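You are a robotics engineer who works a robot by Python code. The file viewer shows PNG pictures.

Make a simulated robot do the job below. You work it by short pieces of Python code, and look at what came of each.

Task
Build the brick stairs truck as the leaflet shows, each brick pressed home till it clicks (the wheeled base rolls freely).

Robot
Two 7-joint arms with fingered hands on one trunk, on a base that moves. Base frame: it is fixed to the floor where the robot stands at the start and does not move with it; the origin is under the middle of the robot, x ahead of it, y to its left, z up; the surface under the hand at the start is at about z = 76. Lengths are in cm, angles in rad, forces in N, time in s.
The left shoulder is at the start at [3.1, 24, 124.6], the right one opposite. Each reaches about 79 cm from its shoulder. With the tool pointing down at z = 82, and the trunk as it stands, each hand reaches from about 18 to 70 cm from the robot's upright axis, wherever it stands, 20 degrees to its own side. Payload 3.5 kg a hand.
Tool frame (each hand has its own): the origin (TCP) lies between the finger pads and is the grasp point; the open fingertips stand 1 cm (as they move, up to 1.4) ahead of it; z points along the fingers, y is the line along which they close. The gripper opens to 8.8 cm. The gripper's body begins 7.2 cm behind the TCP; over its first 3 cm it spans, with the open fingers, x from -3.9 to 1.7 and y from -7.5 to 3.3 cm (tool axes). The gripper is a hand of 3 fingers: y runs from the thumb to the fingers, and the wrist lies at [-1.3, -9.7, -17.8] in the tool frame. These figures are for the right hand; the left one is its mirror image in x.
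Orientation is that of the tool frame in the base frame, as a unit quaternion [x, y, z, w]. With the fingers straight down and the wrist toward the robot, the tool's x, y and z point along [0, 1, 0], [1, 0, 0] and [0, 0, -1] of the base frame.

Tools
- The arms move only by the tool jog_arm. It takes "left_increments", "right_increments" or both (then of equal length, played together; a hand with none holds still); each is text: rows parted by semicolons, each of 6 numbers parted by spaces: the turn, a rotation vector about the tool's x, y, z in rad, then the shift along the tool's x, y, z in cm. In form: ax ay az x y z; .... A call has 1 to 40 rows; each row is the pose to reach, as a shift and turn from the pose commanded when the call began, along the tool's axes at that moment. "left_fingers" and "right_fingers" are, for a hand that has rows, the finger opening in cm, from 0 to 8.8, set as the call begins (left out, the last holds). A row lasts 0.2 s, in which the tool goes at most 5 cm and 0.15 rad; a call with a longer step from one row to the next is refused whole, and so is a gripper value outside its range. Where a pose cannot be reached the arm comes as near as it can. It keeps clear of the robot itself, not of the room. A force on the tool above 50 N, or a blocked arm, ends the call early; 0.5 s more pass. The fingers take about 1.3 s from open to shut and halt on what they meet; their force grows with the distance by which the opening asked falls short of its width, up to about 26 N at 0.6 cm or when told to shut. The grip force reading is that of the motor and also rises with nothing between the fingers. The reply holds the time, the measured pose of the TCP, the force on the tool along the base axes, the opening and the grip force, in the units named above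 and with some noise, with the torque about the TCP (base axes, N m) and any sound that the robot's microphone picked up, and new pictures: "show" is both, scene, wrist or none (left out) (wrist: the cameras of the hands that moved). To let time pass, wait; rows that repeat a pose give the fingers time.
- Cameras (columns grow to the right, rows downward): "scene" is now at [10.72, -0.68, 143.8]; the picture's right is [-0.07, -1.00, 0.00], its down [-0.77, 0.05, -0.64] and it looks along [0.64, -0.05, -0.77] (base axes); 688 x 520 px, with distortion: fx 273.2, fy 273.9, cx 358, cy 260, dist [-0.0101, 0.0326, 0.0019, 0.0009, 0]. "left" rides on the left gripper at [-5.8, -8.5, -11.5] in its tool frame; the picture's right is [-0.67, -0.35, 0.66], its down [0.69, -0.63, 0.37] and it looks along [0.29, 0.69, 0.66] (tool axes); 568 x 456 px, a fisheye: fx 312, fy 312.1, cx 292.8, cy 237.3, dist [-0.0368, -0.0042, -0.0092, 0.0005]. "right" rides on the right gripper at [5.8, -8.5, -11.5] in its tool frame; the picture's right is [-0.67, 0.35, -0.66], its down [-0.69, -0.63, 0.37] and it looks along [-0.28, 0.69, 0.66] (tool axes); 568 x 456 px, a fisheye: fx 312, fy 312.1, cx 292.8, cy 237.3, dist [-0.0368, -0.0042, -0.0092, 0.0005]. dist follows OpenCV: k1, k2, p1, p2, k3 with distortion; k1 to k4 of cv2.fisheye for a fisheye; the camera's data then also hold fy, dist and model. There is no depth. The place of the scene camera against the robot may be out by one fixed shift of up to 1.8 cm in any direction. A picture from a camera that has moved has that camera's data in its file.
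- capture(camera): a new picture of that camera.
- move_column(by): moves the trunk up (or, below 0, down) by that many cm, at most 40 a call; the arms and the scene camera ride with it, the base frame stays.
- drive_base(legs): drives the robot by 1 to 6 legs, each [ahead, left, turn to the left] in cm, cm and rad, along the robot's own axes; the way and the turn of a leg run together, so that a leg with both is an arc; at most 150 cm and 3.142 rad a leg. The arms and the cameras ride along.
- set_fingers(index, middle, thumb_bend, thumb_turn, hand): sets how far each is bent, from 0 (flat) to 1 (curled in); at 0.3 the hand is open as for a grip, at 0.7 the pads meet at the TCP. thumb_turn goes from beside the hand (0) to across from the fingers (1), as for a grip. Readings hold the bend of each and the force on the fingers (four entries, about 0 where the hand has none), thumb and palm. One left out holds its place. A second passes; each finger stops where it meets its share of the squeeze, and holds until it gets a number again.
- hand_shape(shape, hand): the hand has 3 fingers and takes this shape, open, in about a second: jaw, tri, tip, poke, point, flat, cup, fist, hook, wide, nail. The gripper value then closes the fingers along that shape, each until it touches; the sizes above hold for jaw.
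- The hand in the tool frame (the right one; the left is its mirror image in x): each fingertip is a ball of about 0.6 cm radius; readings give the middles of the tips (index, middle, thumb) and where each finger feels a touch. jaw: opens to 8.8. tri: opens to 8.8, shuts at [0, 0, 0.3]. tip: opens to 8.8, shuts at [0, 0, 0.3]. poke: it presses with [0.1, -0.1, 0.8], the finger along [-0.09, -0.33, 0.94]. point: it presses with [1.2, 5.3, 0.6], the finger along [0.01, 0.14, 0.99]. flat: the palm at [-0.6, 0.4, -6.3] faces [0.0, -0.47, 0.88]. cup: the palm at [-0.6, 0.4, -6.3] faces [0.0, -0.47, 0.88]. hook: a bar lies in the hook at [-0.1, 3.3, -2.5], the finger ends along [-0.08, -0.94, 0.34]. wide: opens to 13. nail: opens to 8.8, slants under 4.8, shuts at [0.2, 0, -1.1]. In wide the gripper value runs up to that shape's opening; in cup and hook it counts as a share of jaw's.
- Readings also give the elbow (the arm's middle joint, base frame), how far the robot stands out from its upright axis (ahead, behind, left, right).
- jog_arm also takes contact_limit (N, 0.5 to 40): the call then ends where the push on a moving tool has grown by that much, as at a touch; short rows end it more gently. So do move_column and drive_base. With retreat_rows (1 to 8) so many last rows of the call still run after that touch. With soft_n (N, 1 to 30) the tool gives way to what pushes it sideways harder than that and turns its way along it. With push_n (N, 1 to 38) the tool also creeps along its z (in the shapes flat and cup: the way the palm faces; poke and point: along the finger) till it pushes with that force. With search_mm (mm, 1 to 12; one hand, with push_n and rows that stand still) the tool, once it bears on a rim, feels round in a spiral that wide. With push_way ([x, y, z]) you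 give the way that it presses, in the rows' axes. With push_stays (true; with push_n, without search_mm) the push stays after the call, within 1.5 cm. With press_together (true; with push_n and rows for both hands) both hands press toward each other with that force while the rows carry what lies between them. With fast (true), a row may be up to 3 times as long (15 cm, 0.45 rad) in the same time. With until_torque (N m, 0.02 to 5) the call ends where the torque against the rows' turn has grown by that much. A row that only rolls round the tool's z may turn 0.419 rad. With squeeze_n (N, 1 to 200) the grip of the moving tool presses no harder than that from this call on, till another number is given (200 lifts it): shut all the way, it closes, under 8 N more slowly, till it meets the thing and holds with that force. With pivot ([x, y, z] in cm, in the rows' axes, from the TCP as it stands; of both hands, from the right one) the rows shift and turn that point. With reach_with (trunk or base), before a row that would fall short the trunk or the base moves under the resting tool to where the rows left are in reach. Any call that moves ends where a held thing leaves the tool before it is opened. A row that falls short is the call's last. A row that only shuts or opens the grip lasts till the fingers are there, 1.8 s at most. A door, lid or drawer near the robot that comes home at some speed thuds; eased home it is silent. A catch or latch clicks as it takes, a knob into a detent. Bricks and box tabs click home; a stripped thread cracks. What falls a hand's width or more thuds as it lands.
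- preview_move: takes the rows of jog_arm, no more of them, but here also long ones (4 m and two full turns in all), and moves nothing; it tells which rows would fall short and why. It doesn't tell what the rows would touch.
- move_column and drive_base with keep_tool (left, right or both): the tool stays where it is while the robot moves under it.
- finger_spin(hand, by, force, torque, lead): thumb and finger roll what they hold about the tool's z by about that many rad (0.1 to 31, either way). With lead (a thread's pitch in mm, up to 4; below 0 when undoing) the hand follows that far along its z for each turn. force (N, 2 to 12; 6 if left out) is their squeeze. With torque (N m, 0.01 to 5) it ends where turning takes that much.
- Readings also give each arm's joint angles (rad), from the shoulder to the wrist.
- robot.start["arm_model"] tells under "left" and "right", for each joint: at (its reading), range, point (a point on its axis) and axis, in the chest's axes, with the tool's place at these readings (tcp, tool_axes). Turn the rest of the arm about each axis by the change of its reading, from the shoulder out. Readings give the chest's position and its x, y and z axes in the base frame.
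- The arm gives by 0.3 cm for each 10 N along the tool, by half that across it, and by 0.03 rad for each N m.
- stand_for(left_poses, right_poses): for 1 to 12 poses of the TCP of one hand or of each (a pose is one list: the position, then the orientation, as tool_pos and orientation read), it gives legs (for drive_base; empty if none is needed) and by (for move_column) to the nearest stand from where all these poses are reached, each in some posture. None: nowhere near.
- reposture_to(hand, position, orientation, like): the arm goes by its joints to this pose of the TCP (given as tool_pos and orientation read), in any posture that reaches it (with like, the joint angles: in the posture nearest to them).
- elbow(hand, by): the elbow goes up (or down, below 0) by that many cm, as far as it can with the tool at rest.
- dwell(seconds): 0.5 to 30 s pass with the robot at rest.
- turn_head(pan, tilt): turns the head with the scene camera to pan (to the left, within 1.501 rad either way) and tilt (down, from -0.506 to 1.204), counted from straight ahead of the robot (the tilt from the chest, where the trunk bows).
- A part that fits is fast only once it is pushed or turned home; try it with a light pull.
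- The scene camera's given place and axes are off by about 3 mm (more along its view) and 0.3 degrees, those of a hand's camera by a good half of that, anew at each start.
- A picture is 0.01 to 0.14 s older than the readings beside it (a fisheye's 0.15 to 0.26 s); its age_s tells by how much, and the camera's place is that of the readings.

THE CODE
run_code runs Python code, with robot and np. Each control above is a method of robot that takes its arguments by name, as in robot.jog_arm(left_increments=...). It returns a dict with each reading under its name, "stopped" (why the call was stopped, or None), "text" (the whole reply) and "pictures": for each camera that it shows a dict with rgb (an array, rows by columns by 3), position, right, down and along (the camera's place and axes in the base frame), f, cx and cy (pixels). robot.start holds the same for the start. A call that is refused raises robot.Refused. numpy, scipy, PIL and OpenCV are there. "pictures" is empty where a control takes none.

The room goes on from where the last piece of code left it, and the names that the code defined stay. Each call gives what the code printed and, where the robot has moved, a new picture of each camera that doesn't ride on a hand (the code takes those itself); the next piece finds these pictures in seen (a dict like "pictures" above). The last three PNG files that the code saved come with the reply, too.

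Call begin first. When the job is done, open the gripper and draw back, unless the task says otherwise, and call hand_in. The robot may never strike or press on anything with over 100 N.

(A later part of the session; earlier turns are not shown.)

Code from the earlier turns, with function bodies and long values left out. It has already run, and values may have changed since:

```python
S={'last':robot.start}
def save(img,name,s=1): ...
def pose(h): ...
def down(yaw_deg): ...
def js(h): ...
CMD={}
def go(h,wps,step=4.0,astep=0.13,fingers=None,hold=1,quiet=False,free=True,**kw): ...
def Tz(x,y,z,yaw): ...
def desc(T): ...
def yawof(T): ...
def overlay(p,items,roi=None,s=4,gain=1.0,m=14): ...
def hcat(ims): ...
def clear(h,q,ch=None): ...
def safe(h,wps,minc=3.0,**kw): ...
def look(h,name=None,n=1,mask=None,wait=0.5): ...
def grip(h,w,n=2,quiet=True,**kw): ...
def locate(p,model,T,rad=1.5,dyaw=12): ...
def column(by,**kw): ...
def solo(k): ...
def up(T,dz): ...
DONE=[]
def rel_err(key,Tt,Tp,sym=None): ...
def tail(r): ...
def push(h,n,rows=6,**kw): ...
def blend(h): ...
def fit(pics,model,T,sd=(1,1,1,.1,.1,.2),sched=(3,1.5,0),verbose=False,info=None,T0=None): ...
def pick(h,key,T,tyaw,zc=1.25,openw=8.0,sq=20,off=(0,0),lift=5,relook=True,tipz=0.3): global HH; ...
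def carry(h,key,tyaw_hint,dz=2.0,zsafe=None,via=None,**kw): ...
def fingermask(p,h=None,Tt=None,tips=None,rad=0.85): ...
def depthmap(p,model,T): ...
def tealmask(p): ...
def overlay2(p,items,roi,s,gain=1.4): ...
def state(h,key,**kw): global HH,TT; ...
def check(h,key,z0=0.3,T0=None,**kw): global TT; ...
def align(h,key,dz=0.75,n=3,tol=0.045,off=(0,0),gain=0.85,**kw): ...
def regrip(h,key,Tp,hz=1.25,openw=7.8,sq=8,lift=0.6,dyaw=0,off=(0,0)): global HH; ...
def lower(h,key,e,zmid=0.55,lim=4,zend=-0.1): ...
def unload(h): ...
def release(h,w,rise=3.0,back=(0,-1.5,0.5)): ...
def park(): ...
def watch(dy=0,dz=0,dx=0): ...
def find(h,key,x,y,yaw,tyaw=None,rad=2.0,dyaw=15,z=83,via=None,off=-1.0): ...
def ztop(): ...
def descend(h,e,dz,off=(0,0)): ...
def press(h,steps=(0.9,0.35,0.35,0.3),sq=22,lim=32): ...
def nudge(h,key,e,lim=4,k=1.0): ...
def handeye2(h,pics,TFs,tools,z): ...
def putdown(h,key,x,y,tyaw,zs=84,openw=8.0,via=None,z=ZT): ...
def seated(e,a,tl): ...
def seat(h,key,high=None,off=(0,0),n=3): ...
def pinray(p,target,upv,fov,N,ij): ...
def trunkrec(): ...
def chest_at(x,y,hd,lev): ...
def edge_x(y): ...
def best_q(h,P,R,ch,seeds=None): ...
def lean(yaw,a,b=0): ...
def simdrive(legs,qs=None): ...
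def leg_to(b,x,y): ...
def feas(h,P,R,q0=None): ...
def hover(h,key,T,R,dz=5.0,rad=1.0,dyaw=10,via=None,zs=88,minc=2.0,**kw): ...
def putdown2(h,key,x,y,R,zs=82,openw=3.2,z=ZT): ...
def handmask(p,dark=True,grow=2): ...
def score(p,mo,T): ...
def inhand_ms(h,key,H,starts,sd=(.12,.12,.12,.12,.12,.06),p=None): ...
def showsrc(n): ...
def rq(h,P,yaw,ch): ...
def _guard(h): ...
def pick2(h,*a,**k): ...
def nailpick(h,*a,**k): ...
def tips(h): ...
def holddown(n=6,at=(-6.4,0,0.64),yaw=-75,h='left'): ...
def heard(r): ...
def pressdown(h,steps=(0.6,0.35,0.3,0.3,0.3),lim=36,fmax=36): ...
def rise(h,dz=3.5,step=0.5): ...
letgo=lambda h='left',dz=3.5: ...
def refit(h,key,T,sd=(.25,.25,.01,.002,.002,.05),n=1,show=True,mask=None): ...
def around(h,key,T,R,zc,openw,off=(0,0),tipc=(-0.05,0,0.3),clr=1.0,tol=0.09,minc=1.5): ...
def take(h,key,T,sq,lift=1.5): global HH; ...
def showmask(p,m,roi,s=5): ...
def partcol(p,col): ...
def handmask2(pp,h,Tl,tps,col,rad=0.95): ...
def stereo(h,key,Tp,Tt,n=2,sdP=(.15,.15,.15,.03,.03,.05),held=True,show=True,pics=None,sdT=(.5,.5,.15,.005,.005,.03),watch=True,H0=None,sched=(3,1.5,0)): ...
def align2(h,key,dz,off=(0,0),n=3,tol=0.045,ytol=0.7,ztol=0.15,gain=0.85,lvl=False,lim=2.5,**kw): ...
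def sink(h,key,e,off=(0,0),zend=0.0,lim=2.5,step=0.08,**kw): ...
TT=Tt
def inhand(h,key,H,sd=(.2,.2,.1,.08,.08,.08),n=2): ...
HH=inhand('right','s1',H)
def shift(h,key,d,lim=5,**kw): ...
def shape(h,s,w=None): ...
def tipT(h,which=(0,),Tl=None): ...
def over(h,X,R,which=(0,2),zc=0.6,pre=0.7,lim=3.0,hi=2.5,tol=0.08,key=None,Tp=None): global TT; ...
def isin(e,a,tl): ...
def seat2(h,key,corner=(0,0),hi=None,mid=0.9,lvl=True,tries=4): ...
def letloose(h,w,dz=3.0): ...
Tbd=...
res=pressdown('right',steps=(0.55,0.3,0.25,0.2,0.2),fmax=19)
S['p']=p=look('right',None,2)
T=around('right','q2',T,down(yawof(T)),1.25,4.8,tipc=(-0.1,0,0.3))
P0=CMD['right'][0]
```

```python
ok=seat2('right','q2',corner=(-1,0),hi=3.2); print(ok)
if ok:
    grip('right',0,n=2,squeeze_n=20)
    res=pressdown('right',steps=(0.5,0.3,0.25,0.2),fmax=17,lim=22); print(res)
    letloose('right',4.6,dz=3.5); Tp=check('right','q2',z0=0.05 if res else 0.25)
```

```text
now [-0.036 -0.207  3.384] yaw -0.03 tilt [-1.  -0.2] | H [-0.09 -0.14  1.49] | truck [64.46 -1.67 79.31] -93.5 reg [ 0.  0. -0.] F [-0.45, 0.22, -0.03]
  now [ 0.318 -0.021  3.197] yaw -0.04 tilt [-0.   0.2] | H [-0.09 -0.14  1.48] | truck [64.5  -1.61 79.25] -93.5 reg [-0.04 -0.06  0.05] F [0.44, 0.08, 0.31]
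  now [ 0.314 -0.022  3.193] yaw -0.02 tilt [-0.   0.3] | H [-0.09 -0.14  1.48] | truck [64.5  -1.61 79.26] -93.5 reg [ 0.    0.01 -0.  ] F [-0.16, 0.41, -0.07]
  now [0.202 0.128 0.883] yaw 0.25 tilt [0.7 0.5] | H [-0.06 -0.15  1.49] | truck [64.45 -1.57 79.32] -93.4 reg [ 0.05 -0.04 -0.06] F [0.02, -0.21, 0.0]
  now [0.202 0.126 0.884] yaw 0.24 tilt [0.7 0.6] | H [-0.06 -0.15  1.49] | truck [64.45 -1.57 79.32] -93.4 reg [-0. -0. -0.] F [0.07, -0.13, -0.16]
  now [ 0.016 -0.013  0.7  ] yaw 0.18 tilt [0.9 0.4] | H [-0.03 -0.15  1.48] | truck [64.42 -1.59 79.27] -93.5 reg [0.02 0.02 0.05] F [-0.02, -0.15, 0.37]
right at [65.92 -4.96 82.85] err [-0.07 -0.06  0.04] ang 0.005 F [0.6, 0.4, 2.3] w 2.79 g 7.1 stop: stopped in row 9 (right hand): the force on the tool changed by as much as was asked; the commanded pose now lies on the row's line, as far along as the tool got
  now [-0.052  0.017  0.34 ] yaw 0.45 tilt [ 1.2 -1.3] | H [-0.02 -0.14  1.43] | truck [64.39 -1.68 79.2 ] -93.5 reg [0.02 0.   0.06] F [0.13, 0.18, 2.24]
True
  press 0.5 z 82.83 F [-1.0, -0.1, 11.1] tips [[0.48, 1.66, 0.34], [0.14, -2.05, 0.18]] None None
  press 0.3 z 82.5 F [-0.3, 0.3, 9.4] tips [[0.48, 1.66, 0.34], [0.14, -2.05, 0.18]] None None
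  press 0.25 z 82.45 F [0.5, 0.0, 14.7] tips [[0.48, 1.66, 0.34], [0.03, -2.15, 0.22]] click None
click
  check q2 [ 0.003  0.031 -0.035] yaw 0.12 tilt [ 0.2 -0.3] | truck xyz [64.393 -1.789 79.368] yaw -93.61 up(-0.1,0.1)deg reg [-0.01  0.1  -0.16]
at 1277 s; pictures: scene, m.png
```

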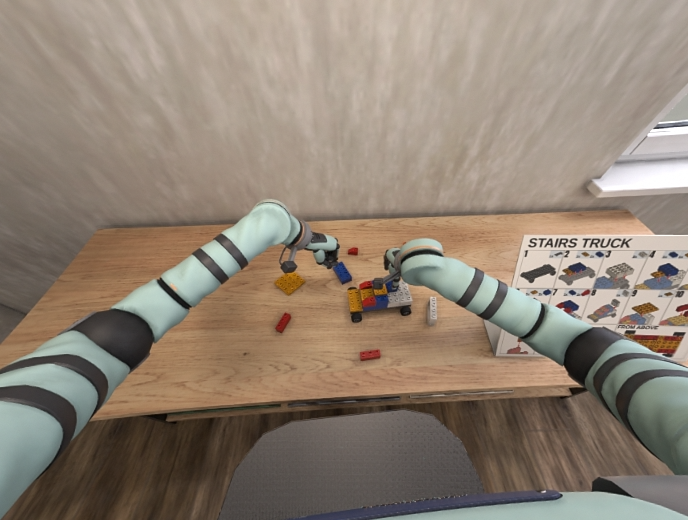

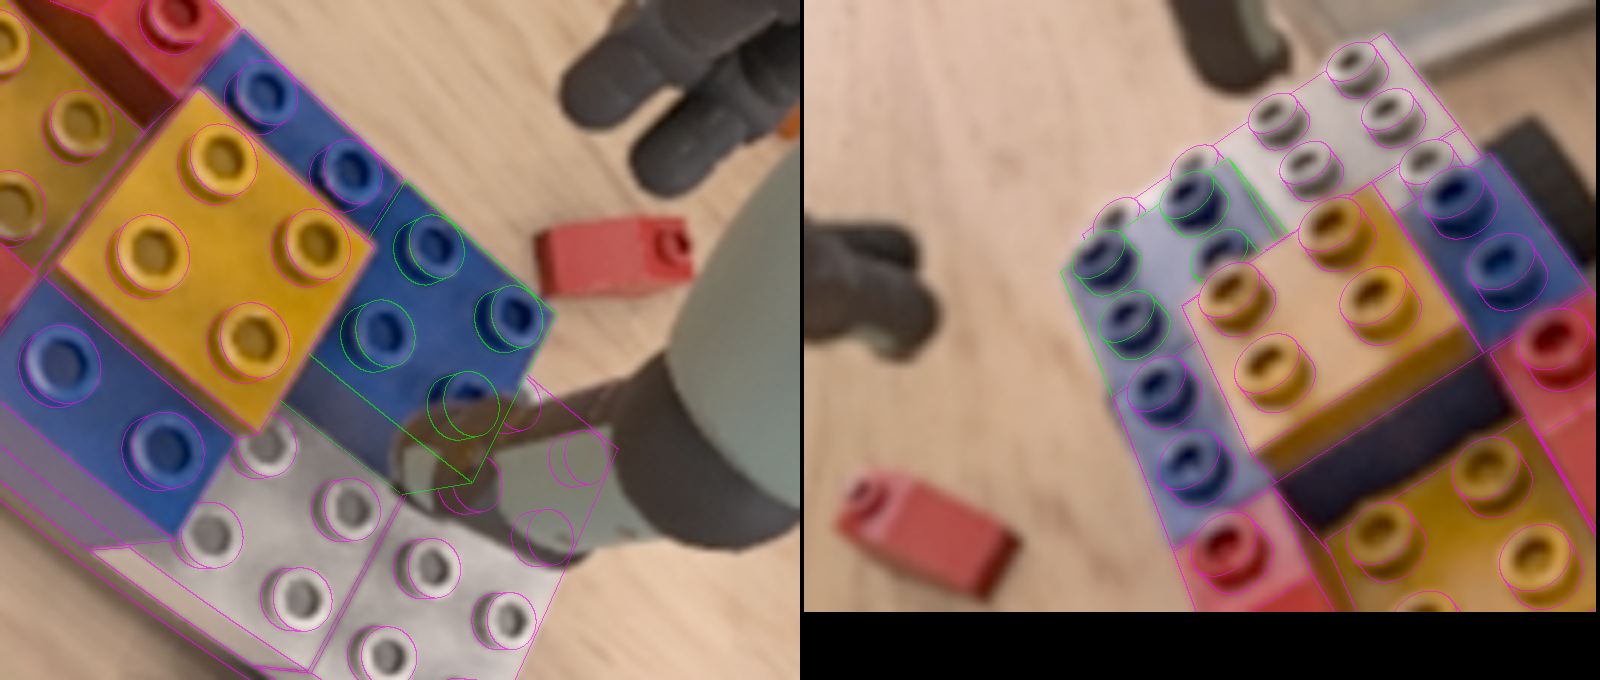

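```python
DONE.append('q2'); park()
shape('right','tip',3.0)
P0=CMD['right'][0]
safe('right',[([P0[0],P0[1],90],None),([76,0,94],down(-15))])
column(-8.5)
print(pose('left')[0],pose('right')[0]); js('right')
print(feas('right',[83.5,1.5,77.8],down(-23)),'\n',feas('right',[83,8,77.8],down(-20)))
```

```text
right at [76.02  0.18 94.02] err [0.02 0.18 0.02] ang 0.004 F [0.0, -0.5, -0.5] w 2.88 g 0.0 stop: None
column None [21.28, 13.21, 115.06] [-22.7, 22.7]
[69.8  40.18 83.65] [75.9   0.21 85.36]
right q [0.738, -0.072, -0.215, 1.562, 0.363, -1.911, 1.15] elbow [41.83, -7.85, 90.82]
clear [15.4 11.9  8.8] e 0.0 marg 0.36(j2) elb 0.86 | every row is in reach right fingertips at the last pose, as now bent ( 
 clear [19.2 13.3 10.2] e 0.0 marg 0.26(j2) elb 0.71 | every row is in reach right fingertips at the last pose, as now bent (
at 1285 s; pictures: scene
```

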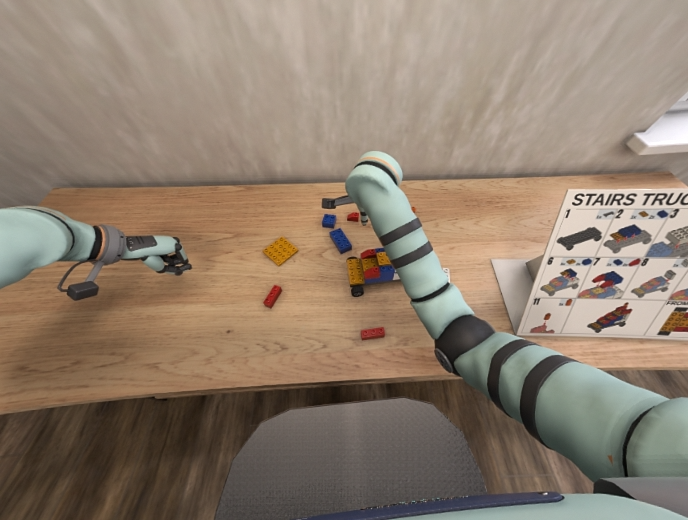

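```python
safe('right',[([83.3,1.3,84.5],down(-23)),([83.3,1.3,82],down(-23))],hold=3)
S['p']=p=look('right',None,2)
T=locate(p,solo('s3'),Tz(83.5,1.5,76,-113),rad=1.2,dyaw=10); print(desc(T))
T=around('right','s3',T,down(yawof(T)+90),1.35,2.9,off=(0.35,0))
take('right','s3',T,5,lift=1.2)
P0=CMD['right'][0]
safe('right',[([76,-3.3,P0[2]],down(-5))],step=1.5); print(clear('right',S['last']['right_joint angles']))
r=go('right',([76,-3.3,P0[2]-1.7],None),step=0.12,contact_limit=2.5)
letloose('right',3.0,dz=4.5)
Ts3,Tl=refit('right','s3',Tz(76,-3,76,-95),sd=(.4,.4,.01,.002,.002,.1)); print(desc(Ts3))
```

```text
right at [83.33  1.08 81.98] err [ 0.03 -0.22 -0.02] ang 0.003 F [0.0, -0.3, -0.4] w 2.88 g 0.1 stop: None
xyz [83.363  1.497 75.997] yaw -109.20 up(-0.0,0.0)deg
  off by [-0.14 -0.06  0.03] tips [[0.04, 2.14, 0.36], [-0.01, -2.16, 0.29]]
  off by [ 0.02 -0.06 -0.01] tips [[0.04, 2.14, 0.36], [-0.01, -2.16, 0.29]]
right tip w 1.17 g 5.5 tips [[0.02, 1.24, 0.28], [-0.67, -0.35, -4.6], [-0.06, -0.99, 0.14]] bend [0.63, 0.98, 0.66, 1.0] ff [4.8, 0.1, 0.0, 0.1, 4.9, 0.0] F [0.4, 0.3, 0.6]
   touch [[0.0, 0.95, 0.35], None, [0.02, -0.56, 0.33]] pos [83.12  1.16 77.6 ]
right tip w 1.17 g 4.8 tips [[0.02, 1.24, 0.28], [-0.69, -0.34, -4.61], [-0.06, -0.99, 0.14]] bend [0.63, 0.99, 0.66, 1.0] ff [4.7, 0.0, 0.0, 0.0, 4.8, 0.0] F [-0.1, 0.6, -0.1]
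  in hand [0.25 0.16 1.62] expected [0.29 0.05 1.61] rot [ 1.5  0.3 -0.6]
right at [75.94 -3.44 78.71] err [-0.06 -0.14 -0.12] ang 0.003 F [0.9, 0.2, -0.4] w 1.17 g 5.3 stop: None
  clearance now [ 6.1  9.4 15.4]
[ 6.055  9.352 15.425]
right at [76.04 -3.41 77.61] err [ 0.04 -0.11  0.48] ang 0.002 F [0.5, -0.4, 1.8] w 1.09 g 4.9 stop: stopped in row 14 (right hand): the force on the tool changed by as much as was asked; the commanded pose now lies on the row's line, as far along as the tool got
xyz [76.179 -3.155 75.998] yaw -94.89 up(-0.1,0.0)deg
at 1306 s; pictures: scene, h.png, f.png
```

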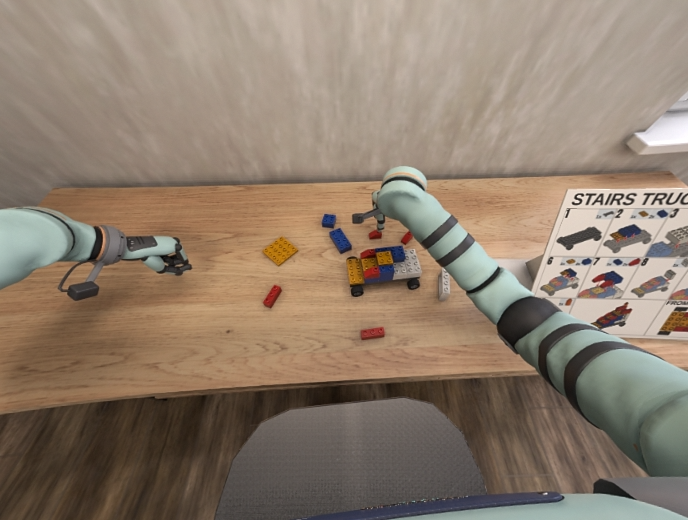

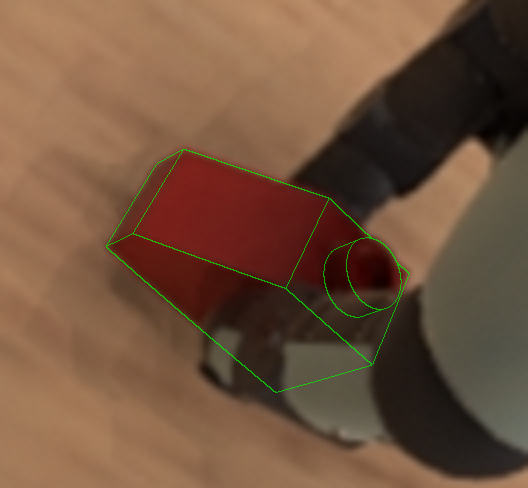

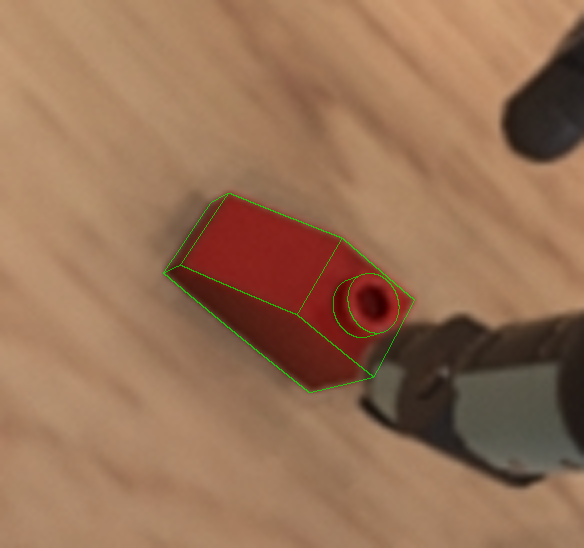

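```python
grip('right',4.5,n=2)
safe('right',[([78,0,84],down(-12)),([82.8,7.8,84],down(-20)),([82.8,7.8,82],down(-20))],hold=3)
S['p']=p=look('right',None,2)
T=locate(p,solo('q1'),Tz(83,8,76,-20),rad=1.2,dyaw=20); print(desc(T))
T=around('right','q1',T,down(yawof(T)),1.66,4.4)
take('right','q1',T,4,lift=2.0)
safe('right',[([80,6,83],None),([77,2,84],down(-8))],step=2.0)
column(8.5); print(pose('right')[0],S['last']['right_width']); js('right')
```

```text
right at [82.87  7.94 81.96] err [ 0.07  0.14 -0.04] ang 0.004 F [-0.2, -0.3, 0.2] w 4.27 g 0.1 stop: None
xyz [83.013  7.966 75.995] yaw -21.45 up(-0.0,0.0)deg
  off by [ 0.04 -0.03  0.05] tips [[-0.01, 2.79, 0.33], [-0.02, -2.88, 0.28]]
right tip w 2.69 g 4.4 tips [[0.01, 2.01, 0.37], [-0.65, -0.23, -4.37], [-0.05, -2.05, 0.2]] bend [0.57, 0.97, 0.57, 1.0] ff [4.3, 0.0, 0.0, 0.0, 4.3, 0.0] F [0.0, -0.5, 0.2]
   touch [[0.05, 1.55, 0.44], None, [0.04, -1.56, 0.14]] pos [82.98  7.93 77.93]
right tip w 2.65 g 3.9 tips [[0.01, 2.01, 0.37], [-0.77, -0.3, -4.57], [-0.05, -2.05, 0.2]] bend [0.56, 0.98, 0.57, 1.0] ff [4.3, 0.0, 0.0, 0.0, 4.3, 0.0] F [0.6, -0.5, -0.5]
  in hand [-0.07  0.06  1.89] expected [-0.03  0.08  1.94] rot [ 1.4  0.2 -0.4]
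right at [76.89  2.13 84.03] err [-0.11  0.13  0.03] ang 0.006 F [0.4, 0.0, 0.1] w 2.65 g 4.3 stop: None
  clearance now [ 7.5 12.6 15.3]
column None [18.73, 13.38, 123.74] [-31.2, 14.2]
[77.18  2.04 92.27] 2.64
right q [0.754, -0.044, -0.258, 1.337, 0.387, -1.677, 1.018] elbow [41.76, -8.6, 101.83]
at 1320 s; pictures: scene, f.png, h.png
```

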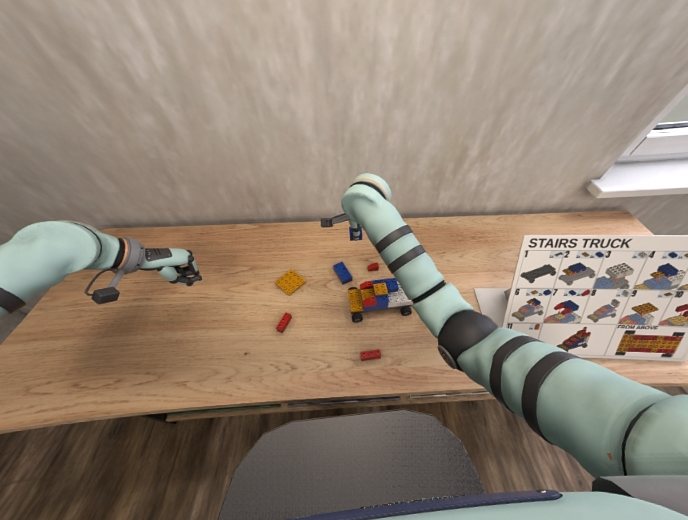

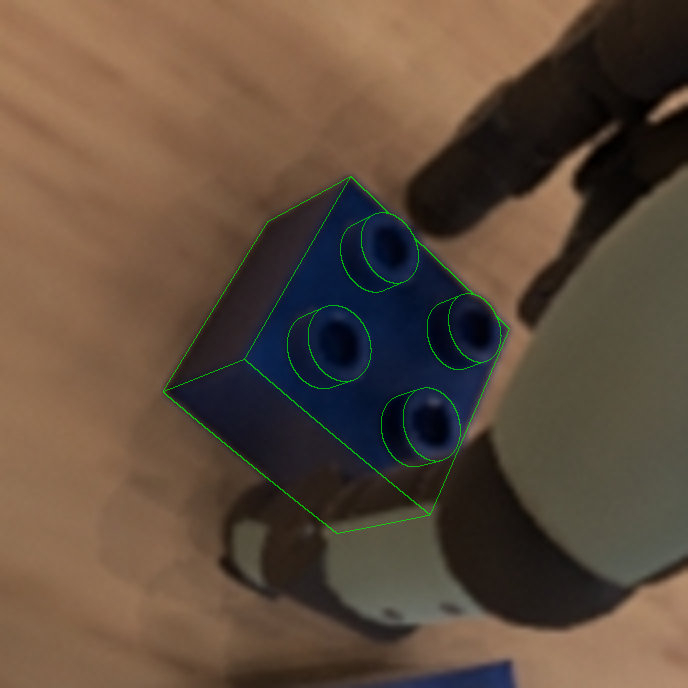

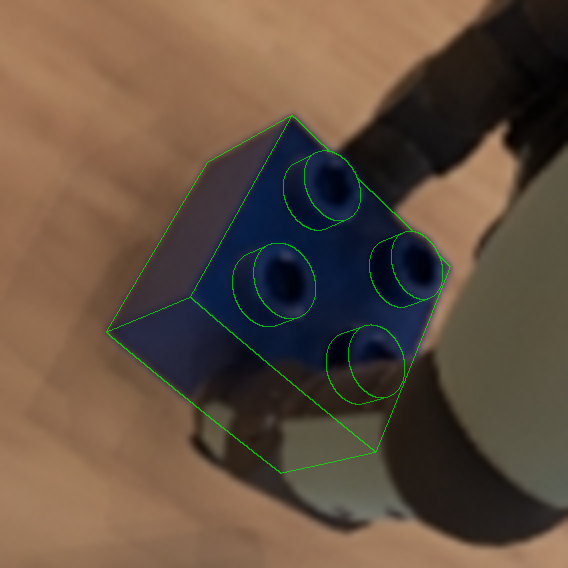

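```python
safe('right',[([68,-3,89],down(-4))],step=2.5)
carry('right','q1',-3,dz=3.5)
watch(dy=-6,dz=4)
e=state('right','q1',sdP=(.3,.3,.3,.05,.05,.1)); HA=HH.copy()
e,a,tl,ok=align2('right','q1',3.2,off=(0.3,-0.3),n=1,tol=0.02,lvl=True,lim=3,H0=HA)
e,a,tl,ok=align2('right','q1',1.55,off=(0.2,-0.2),n=1,tol=0.05,lim=3,H0=HA)
if ok: e,a,tl,ok=align2('right','q1',1.35,off=(0.02,-0.02),n=4,tol=0.04,gain=0.7,lim=3,H0=HA)
```

```text
right at [67.82 -2.82 89.18] err [-0.18  0.18  0.18] ang 0.006 F [-0.5, 0.1, 0.2] w 2.64 g 4.4 stop: None
right at [62.42 -4.78 86.83] err [-0.08  0.01  0.15] ang 0.009 F [0.0, 0.0, 0.1] w 2.64 g 4.4 stop: None
right tip w 2.64 g 4.4 tips [[0.01, 2.01, 0.37], [-0.77, -0.3, -4.57], [-0.05, -2.05, 0.2]] bend [0.57, 0.98, 0.57, 1.0] ff [4.2, 0.1, 0.2, 0.0, 4.1, 0.1] F [0.0, 0.0, 0.1]
  now [ 0.109 -0.164  3.845] yaw 0.17 tilt [0.3 0.7] | H [-0.03 -0.01  1.79] | truck [64.43 -1.78 79.19] -93.7 reg [ 0.04 -0.02  0.18] F [-0.29, -0.22, -0.55]
  now [ 0.115 -0.161  3.843] yaw 0.17 tilt [0.3 0.8] | H [-0.03 -0.02  1.79] | truck [64.43 -1.78 79.19] -93.7 reg [-0.01 -0.01  0.01] F [0.05, 0.04, 0.02]
  now [ 0.215 -0.24   3.214] yaw -0.16 tilt [ 0.1 -0.5] | H [-0.04 -0.01  1.8 ] | truck [64.38 -1.7  79.22] -93.5 reg [ 0.05 -0.07 -0.04] F [-0.13, -0.22, -0.41]
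  now [ 0.216 -0.242  3.219] yaw -0.16 tilt [ 0.1 -0.4] | H [-0.04 -0.01  1.8 ] | truck [64.38 -1.7  79.22] -93.5 reg [0.01 0.   0.01] F [0.53, 0.26, -0.09]
  now [ 0.258 -0.248  1.56 ] yaw -0.44 tilt [-0.1 -0.4] | H [-0.05  0.    1.81] | truck [64.43 -1.71 79.16] -93.5 reg [-0.06  0.01  0.06] F [0.14, -0.02, -0.35]
  now [ 0.254 -0.246  1.56 ] yaw -0.44 tilt [-0.1 -0.4] | H [-0.05  0.    1.81] | truck [64.43 -1.71 79.15] -93.5 reg [-0.  0.  0.] F [-0.31, -0.3, 0.05]
  now [-0.006 -0.061  1.292] yaw -0.24 tilt [-0.4 -0.1] | H [-0.06 -0.01  1.82] | truck [64.42 -1.7  79.21] -93.5 reg [ 0.02  0.03 -0.06] F [0.13, 0.17, -0.29]
  now [0.024 0.014 1.341] yaw 0.37 tilt [-0.4 -0.1] | H [-0.06 -0.01  1.82] | truck [64.41 -1.76 79.28] -93.7 reg [ 0.   -0.02 -0.07] F [-0.36, -0.07, -0.24]
at 1335 s; pictures: scene, m.png
```

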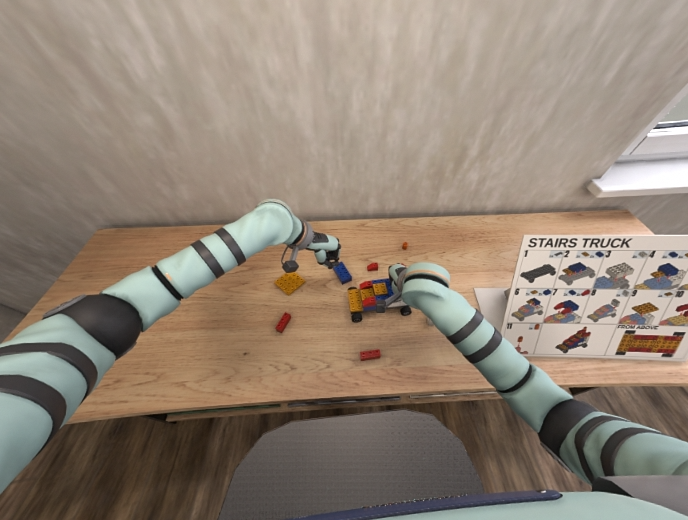

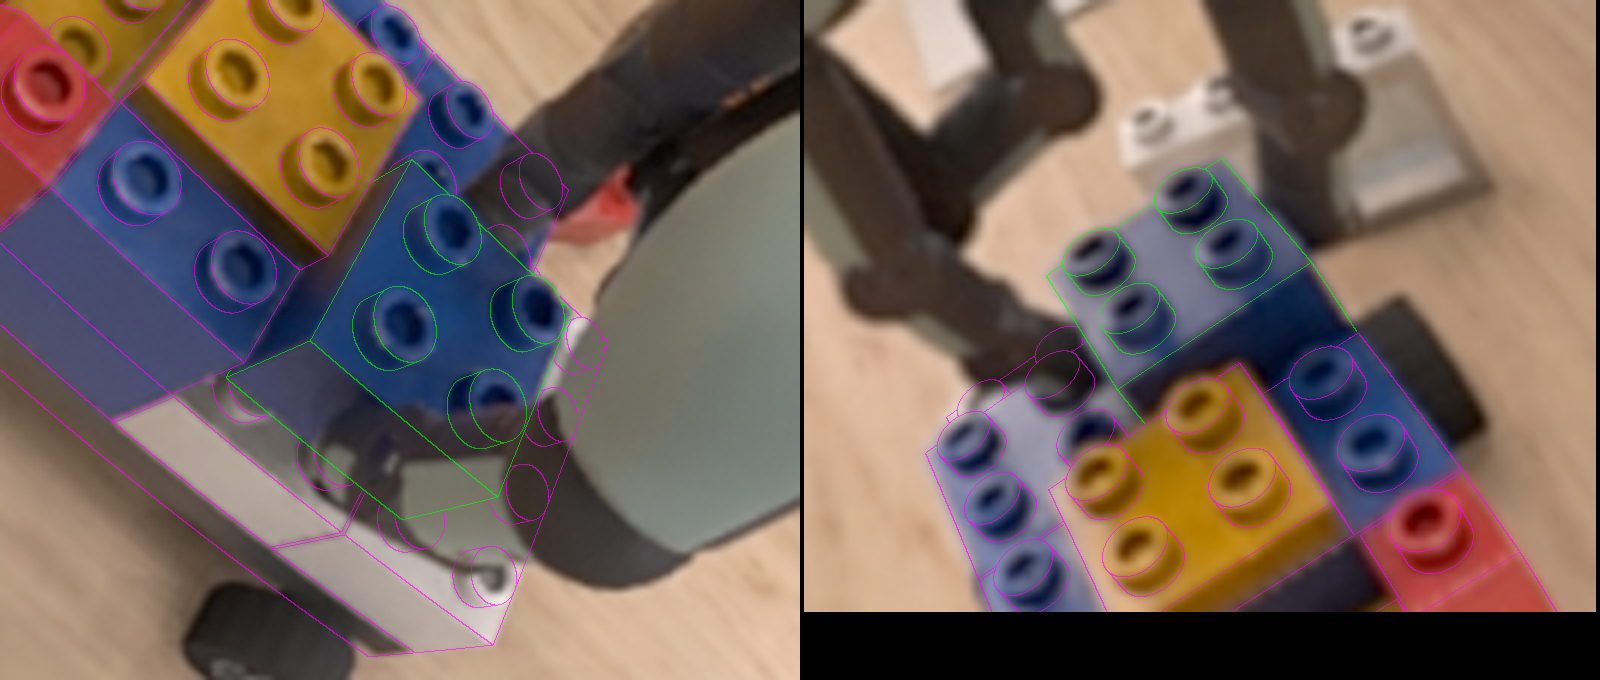

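```python
grip('right',3.6,n=3)
Tp=check('right','q1',z0=0.38)
```

```text
check q1 [0.006 0.011 0.312] yaw 0.34 tilt [-0.5 -0.8] | truck xyz [64.407 -1.844 79.272] yaw -93.71 up(-0.2,0.2)deg reg [-0. -0.  0.]
at 1337 s; pictures: scene, m.png
```

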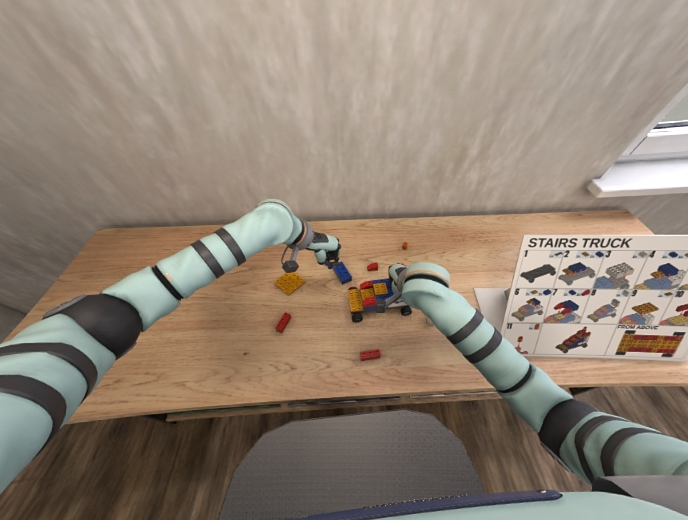

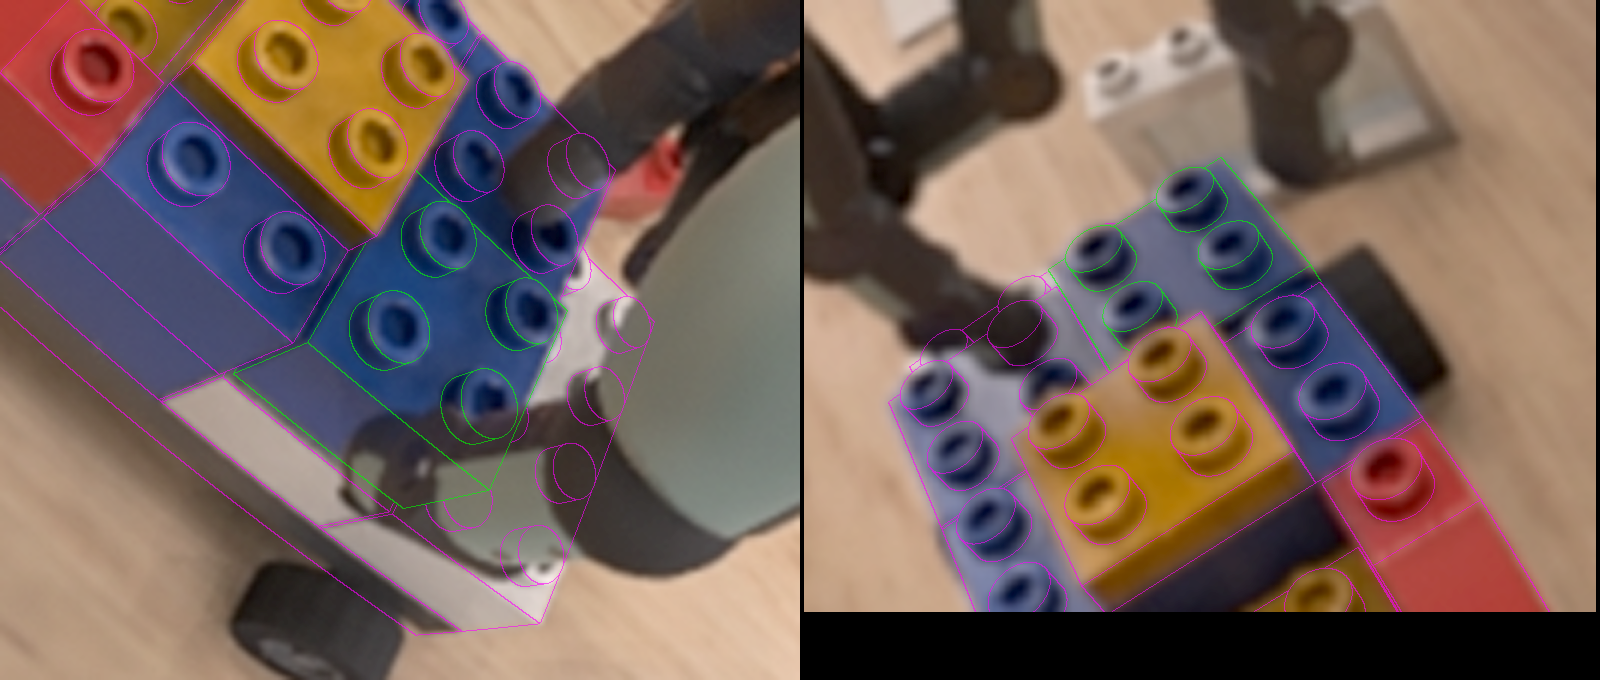

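```python
rise('right',3.2)
shape('right','poke')
over('right',(3.2,-1.7,1.92+0.32+1.92),down(yawof(TT)+90),which=(0,),key='q1',pre=0.9)
res=pressdown('right',steps=(0.55,0.3,0.25,0.2,0.2),fmax=19); print(res)
rise('right',3.2)
Tp=check('right','q1',z0=0.05 if res else 0.25)
```

```text
right at [62.49 -5.25 84.34] err [ 0.03 -0.01  0.5 ] ang 0.002 F [-0.7, 0.0, 1.5] w 0.0 g 0.1 stop: stopped in row 12 (right hand): the force on the tool changed by as much as was asked; the commanded pose now lies on the row's line, as far along as the tool got
  tips at [[3.23, -1.67, 4.7]] aim [ 3.2  -1.7   4.76]
  press 0.55 z 84.07 F [2.0, 0.2, 11.5] tips [[0.25, -0.17, 0.15], [0.57, -0.25, -3.36]] None None
  press 0.3 z 83.83 F [0.7, 0.3, 10.3] tips [[0.23, -0.12, 0.2], [0.5, -0.34, -3.52]] None None
  press 0.25 z 83.83 F [-0.7, -0.2, 17.1] tips [[0.23, -0.12, 0.2], [0.5, -0.34, -3.52]] click None
click
  check q1 [ 0.013  0.045 -0.025] yaw 0.14 tilt [ 0.  -0.8] | truck xyz [64.42  -2.136 79.229] yaw -93.24 up(-0.1,0.1)deg reg [-0.    0.08  0.07]
at 1353 s; pictures: scene, m.png
```

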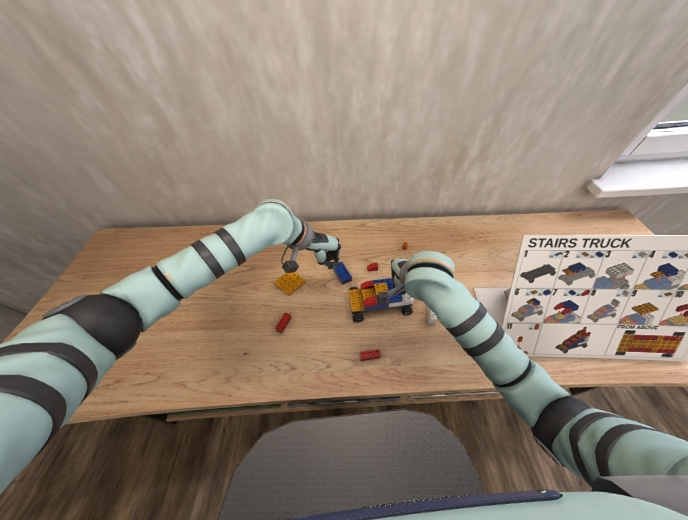

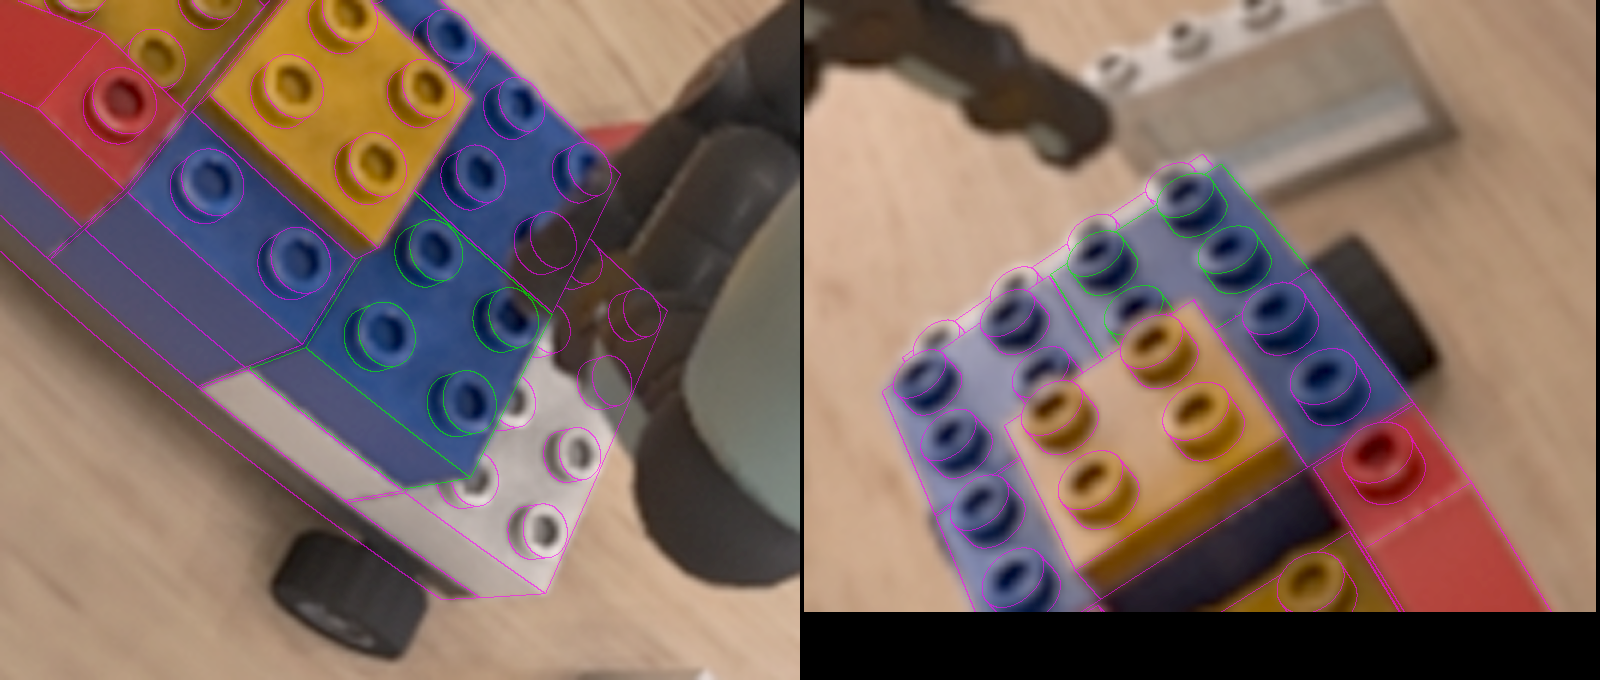

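```python
DONE.append('q1'); park()
shape('right','jaw',7.8)
P0=CMD['right'][0]
safe('right',[([P0[0],P0[1],89],None),([75.8,5.8,88],down(16)),([75.8,5.8,82.5],down(16))],hold=3); js('right')
S['p']=p=look('right',None,2)
T=locate(p,solo('b4'),Tbd,rad=0.8,dyaw=8); print(desc(T))
T=around('right','b4',T,down(yawof(T)),1.15,7.6,tipc=(-0.08,0,0.3))
take('right','b4',T,8,lift=2.0)
P0=CMD['right'][0]
safe('right',[([P0[0],P0[1],88.5],None)],step=2.5)
carry('right','b4',-3,dz=2.0)
watch(dy=-5,dz=4)
e=state('right','b4',sdP=(.3,.3,.3,.05,.05,.1))
```

```text
right at [75.87  5.76 82.27] err [ 0.07 -0.04 -0.23] ang 0.009 F [0.5, -0.1, 0.6] w 7.72 g 0.0 stop: None
right q [0.81, 0.183, -0.735, 1.108, 0.677, -1.126, 0.757] elbow [43.08, -14.3, 103.17]
xyz [75.899  6.229 76.011] yaw 16.62 up(-0.0,-0.0)deg
  off by [ 0.   -0.05 -0.01] tips [[0.55, 4.43, 0.28], [-0.03, -4.42, 0.29]]
right jaw w 5.81 g 7.9 tips [[0.48, 3.49, 0.32], [-0.89, 3.45, 0.26], [-0.01, -3.74, 0.2]] bend [0.44, 0.43, 0.43, 0.99] ff [4.8, 3.2, 0.0, 0.1, 7.9, 0.0] F [-0.1, 0.1, 0.1]
   touch [[0.5, 3.08, 0.23], [-0.9, 3.1, 0.33], [0.06, -3.24, 0.21]] pos [75.97  6.25 77.46]
right jaw w 5.81 g 8.7 tips [[0.48, 3.49, 0.32], [-0.89, 3.45, 0.26], [-0.01, -3.74, 0.2]] bend [0.44, 0.44, 0.43, 0.99] ff [4.8, 3.1, 0.1, 0.0, 7.8, 0.1] F [1.1, 1.6, 0.5]
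  in hand [-0.14  0.01  1.44] expected [-0.06 -0.06  1.45] rot [-0.5 -0.7 -0.4]
right at [76.01  6.17 88.52] err [ 0.06 -0.06  0.02] ang 0.003 F [0.0, 0.4, 0.0] w 5.83 g 8.1 stop: None
right at [64.09 -5.11 86.53] err [-0.14  0.09  0.02] ang 0.002 F [-0.2, 0.3, -0.1] w 5.83 g 7.4 stop: None
right jaw w 5.83 g 7.4 tips [[0.65, 3.49, 0.26], [-0.89, 3.45, 0.26], [-0.01, -3.74, 0.2]] bend [0.44, 0.44, 0.43, 0.99] ff [4.7, 3.0, 0.0, 0.0, 7.8, 0.0] F [-0.2, 0.3, -0.1]
  now [-0.016 -0.145  2.09 ] yaw -0.53 tilt [0.2 0.6] | H [-0.12 -0.07  1.35] | truck [64.49 -2.12 79.28] -93.3 reg [-0.07 -0.01 -0.03] F [0.08, -0.11, 0.01]
at 1377 s; pictures: scene, f.png, h.png, m.png
```

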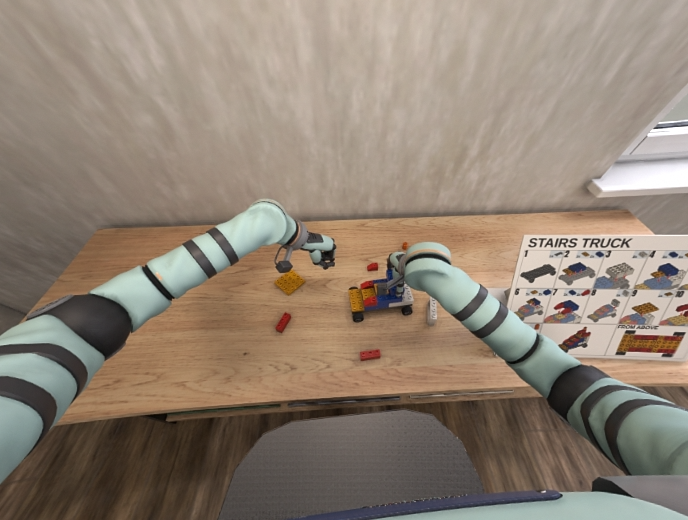

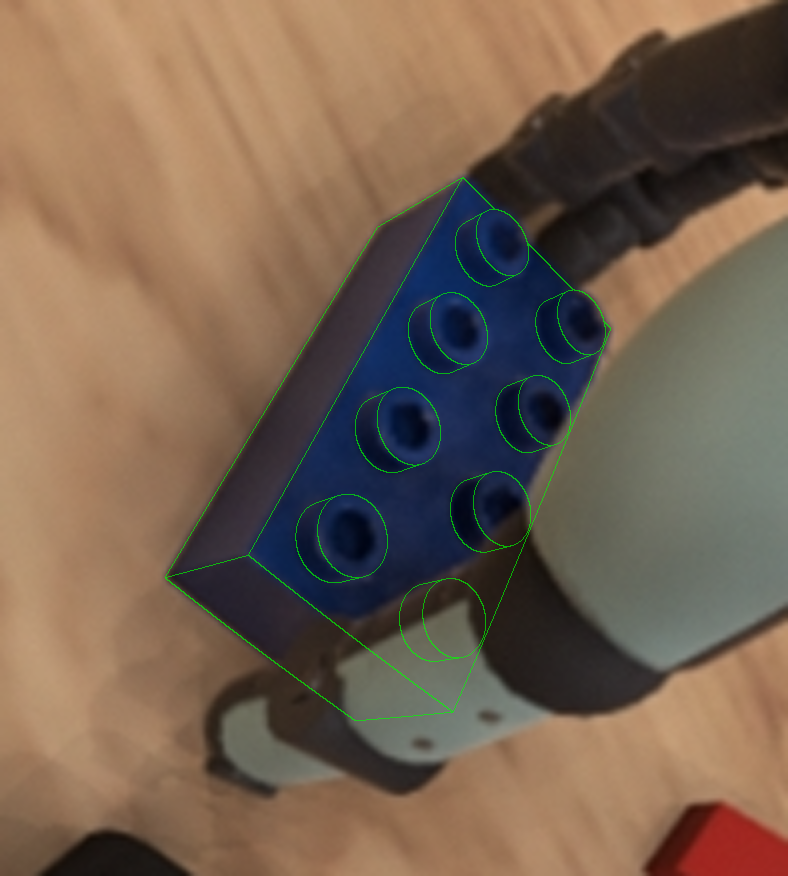

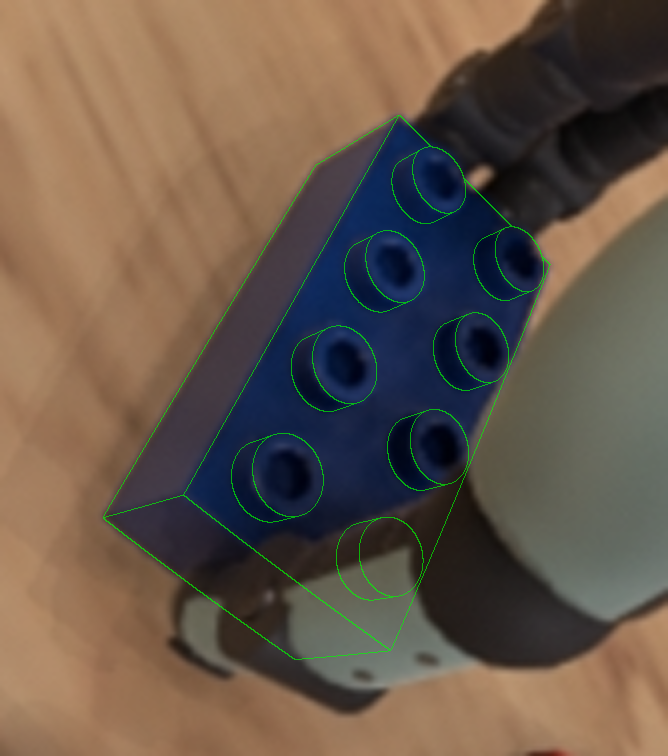

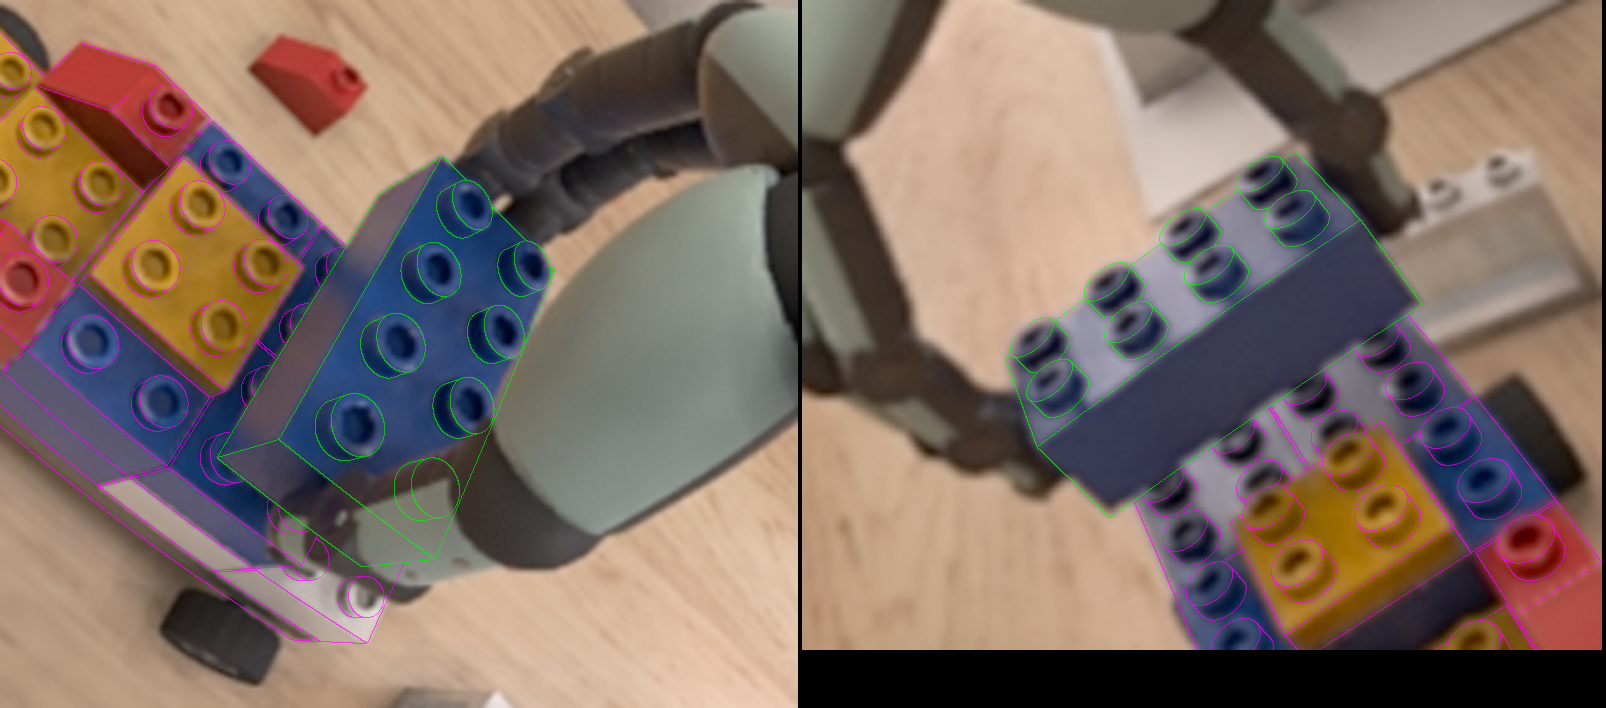

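```python
ok=seat2('right','b4',corner=(-1,0),mid=1.2); print(ok)
if ok:
    grip('right',0,n=2,squeeze_n=24)
    res=pressdown('right',steps=(0.8,0.35,0.3,0.2),fmax=23,lim=30); print(res)
    letloose('right',7.8,dz=3.5); Tp=check('right','b4',z0=0.05 if res else 0.25)
```

```text
now [-0.013 -0.14   2.088] yaw -0.49 tilt [0.1 0.5] | H [-0.12 -0.07  1.35] | truck [64.49 -2.12 79.28] -93.3 reg [-0.    0.   -0.03] F [0.18, 0.01, 0.01]
  now [0.232 0.025 1.339] yaw 0.57 tilt [0.1 0.1] | H [-0.18 -0.06  1.35] | truck [64.4  -2.08 79.19] -93.1 reg [ 0.08 -0.04  0.1 ] F [0.0, -0.08, 0.12]
  now [0.22  0.027 1.336] yaw 0.41 tilt [0.1 0.1] | H [-0.17 -0.06  1.36] | truck [64.4  -2.08 79.19] -93.1 reg [-0.01  0.    0.  ] F [0.03, -0.31, -0.23]
  now [-0.066 -0.05   0.662] yaw -0.39 tilt [0.2 0.1] | H [-0.12 -0.07  1.36] | truck [64.43 -2.14 79.22] -93.3 reg [-0.02  0.05 -0.02] F [0.46, 0.26, -0.13]
  now [-0.02   0.046  0.712] yaw 0.35 tilt [0.4 0.2] | H [-0.15 -0.07  1.36] | truck [64.35 -2.11 79.17] -93.2 reg [ 0.08 -0.03  0.04] F [0.15, -0.12, -0.11]
right at [64.4  -5.25 84.67] err [0.12 0.02 0.22] ang 0.003 F [0.7, 0.4, 1.1] w 5.84 g 8.1 stop: stopped in row 8 (right hand): the force on the tool changed by as much as was asked; the commanded pose now lies on the row's line, as far along as the tool got
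  now [0.032 0.029 0.321] yaw 0.27 tilt [-0.2  0. ] | H [-0.14 -0.07  1.33] | truck [64.43 -2.12 79.24] -93.6 reg [-0.05  0.04 -0.06] F [0.62, -0.22, 2.47]
True
  press 0.8 z 84.64 F [-1.1, 0.0, 12.5] tips [[0.51, 3.38, 0.35], [-0.14, -3.63, 0.15]] None None
  press 0.35 z 84.28 F [-0.4, -0.5, 18.2] tips [[0.51, 3.38, 0.35], [-0.14, -3.63, 0.15]] None None
  press 0.3 z 84.19 F [-1.8, -0.6, 21.3] tips [[0.51, 3.38, 0.35], [-0.14, -3.63, 0.15]] click None
click
  check b4 [ 0.007  0.012 -0.025] yaw 0.03 tilt [0.1 0. ] | truck xyz [64.424 -2.158 79.251] yaw -93.44 up(-0.1,0.2)deg reg [-0.02  0.04 -0.01]
at 1396 s; pictures: scene, m.png
```

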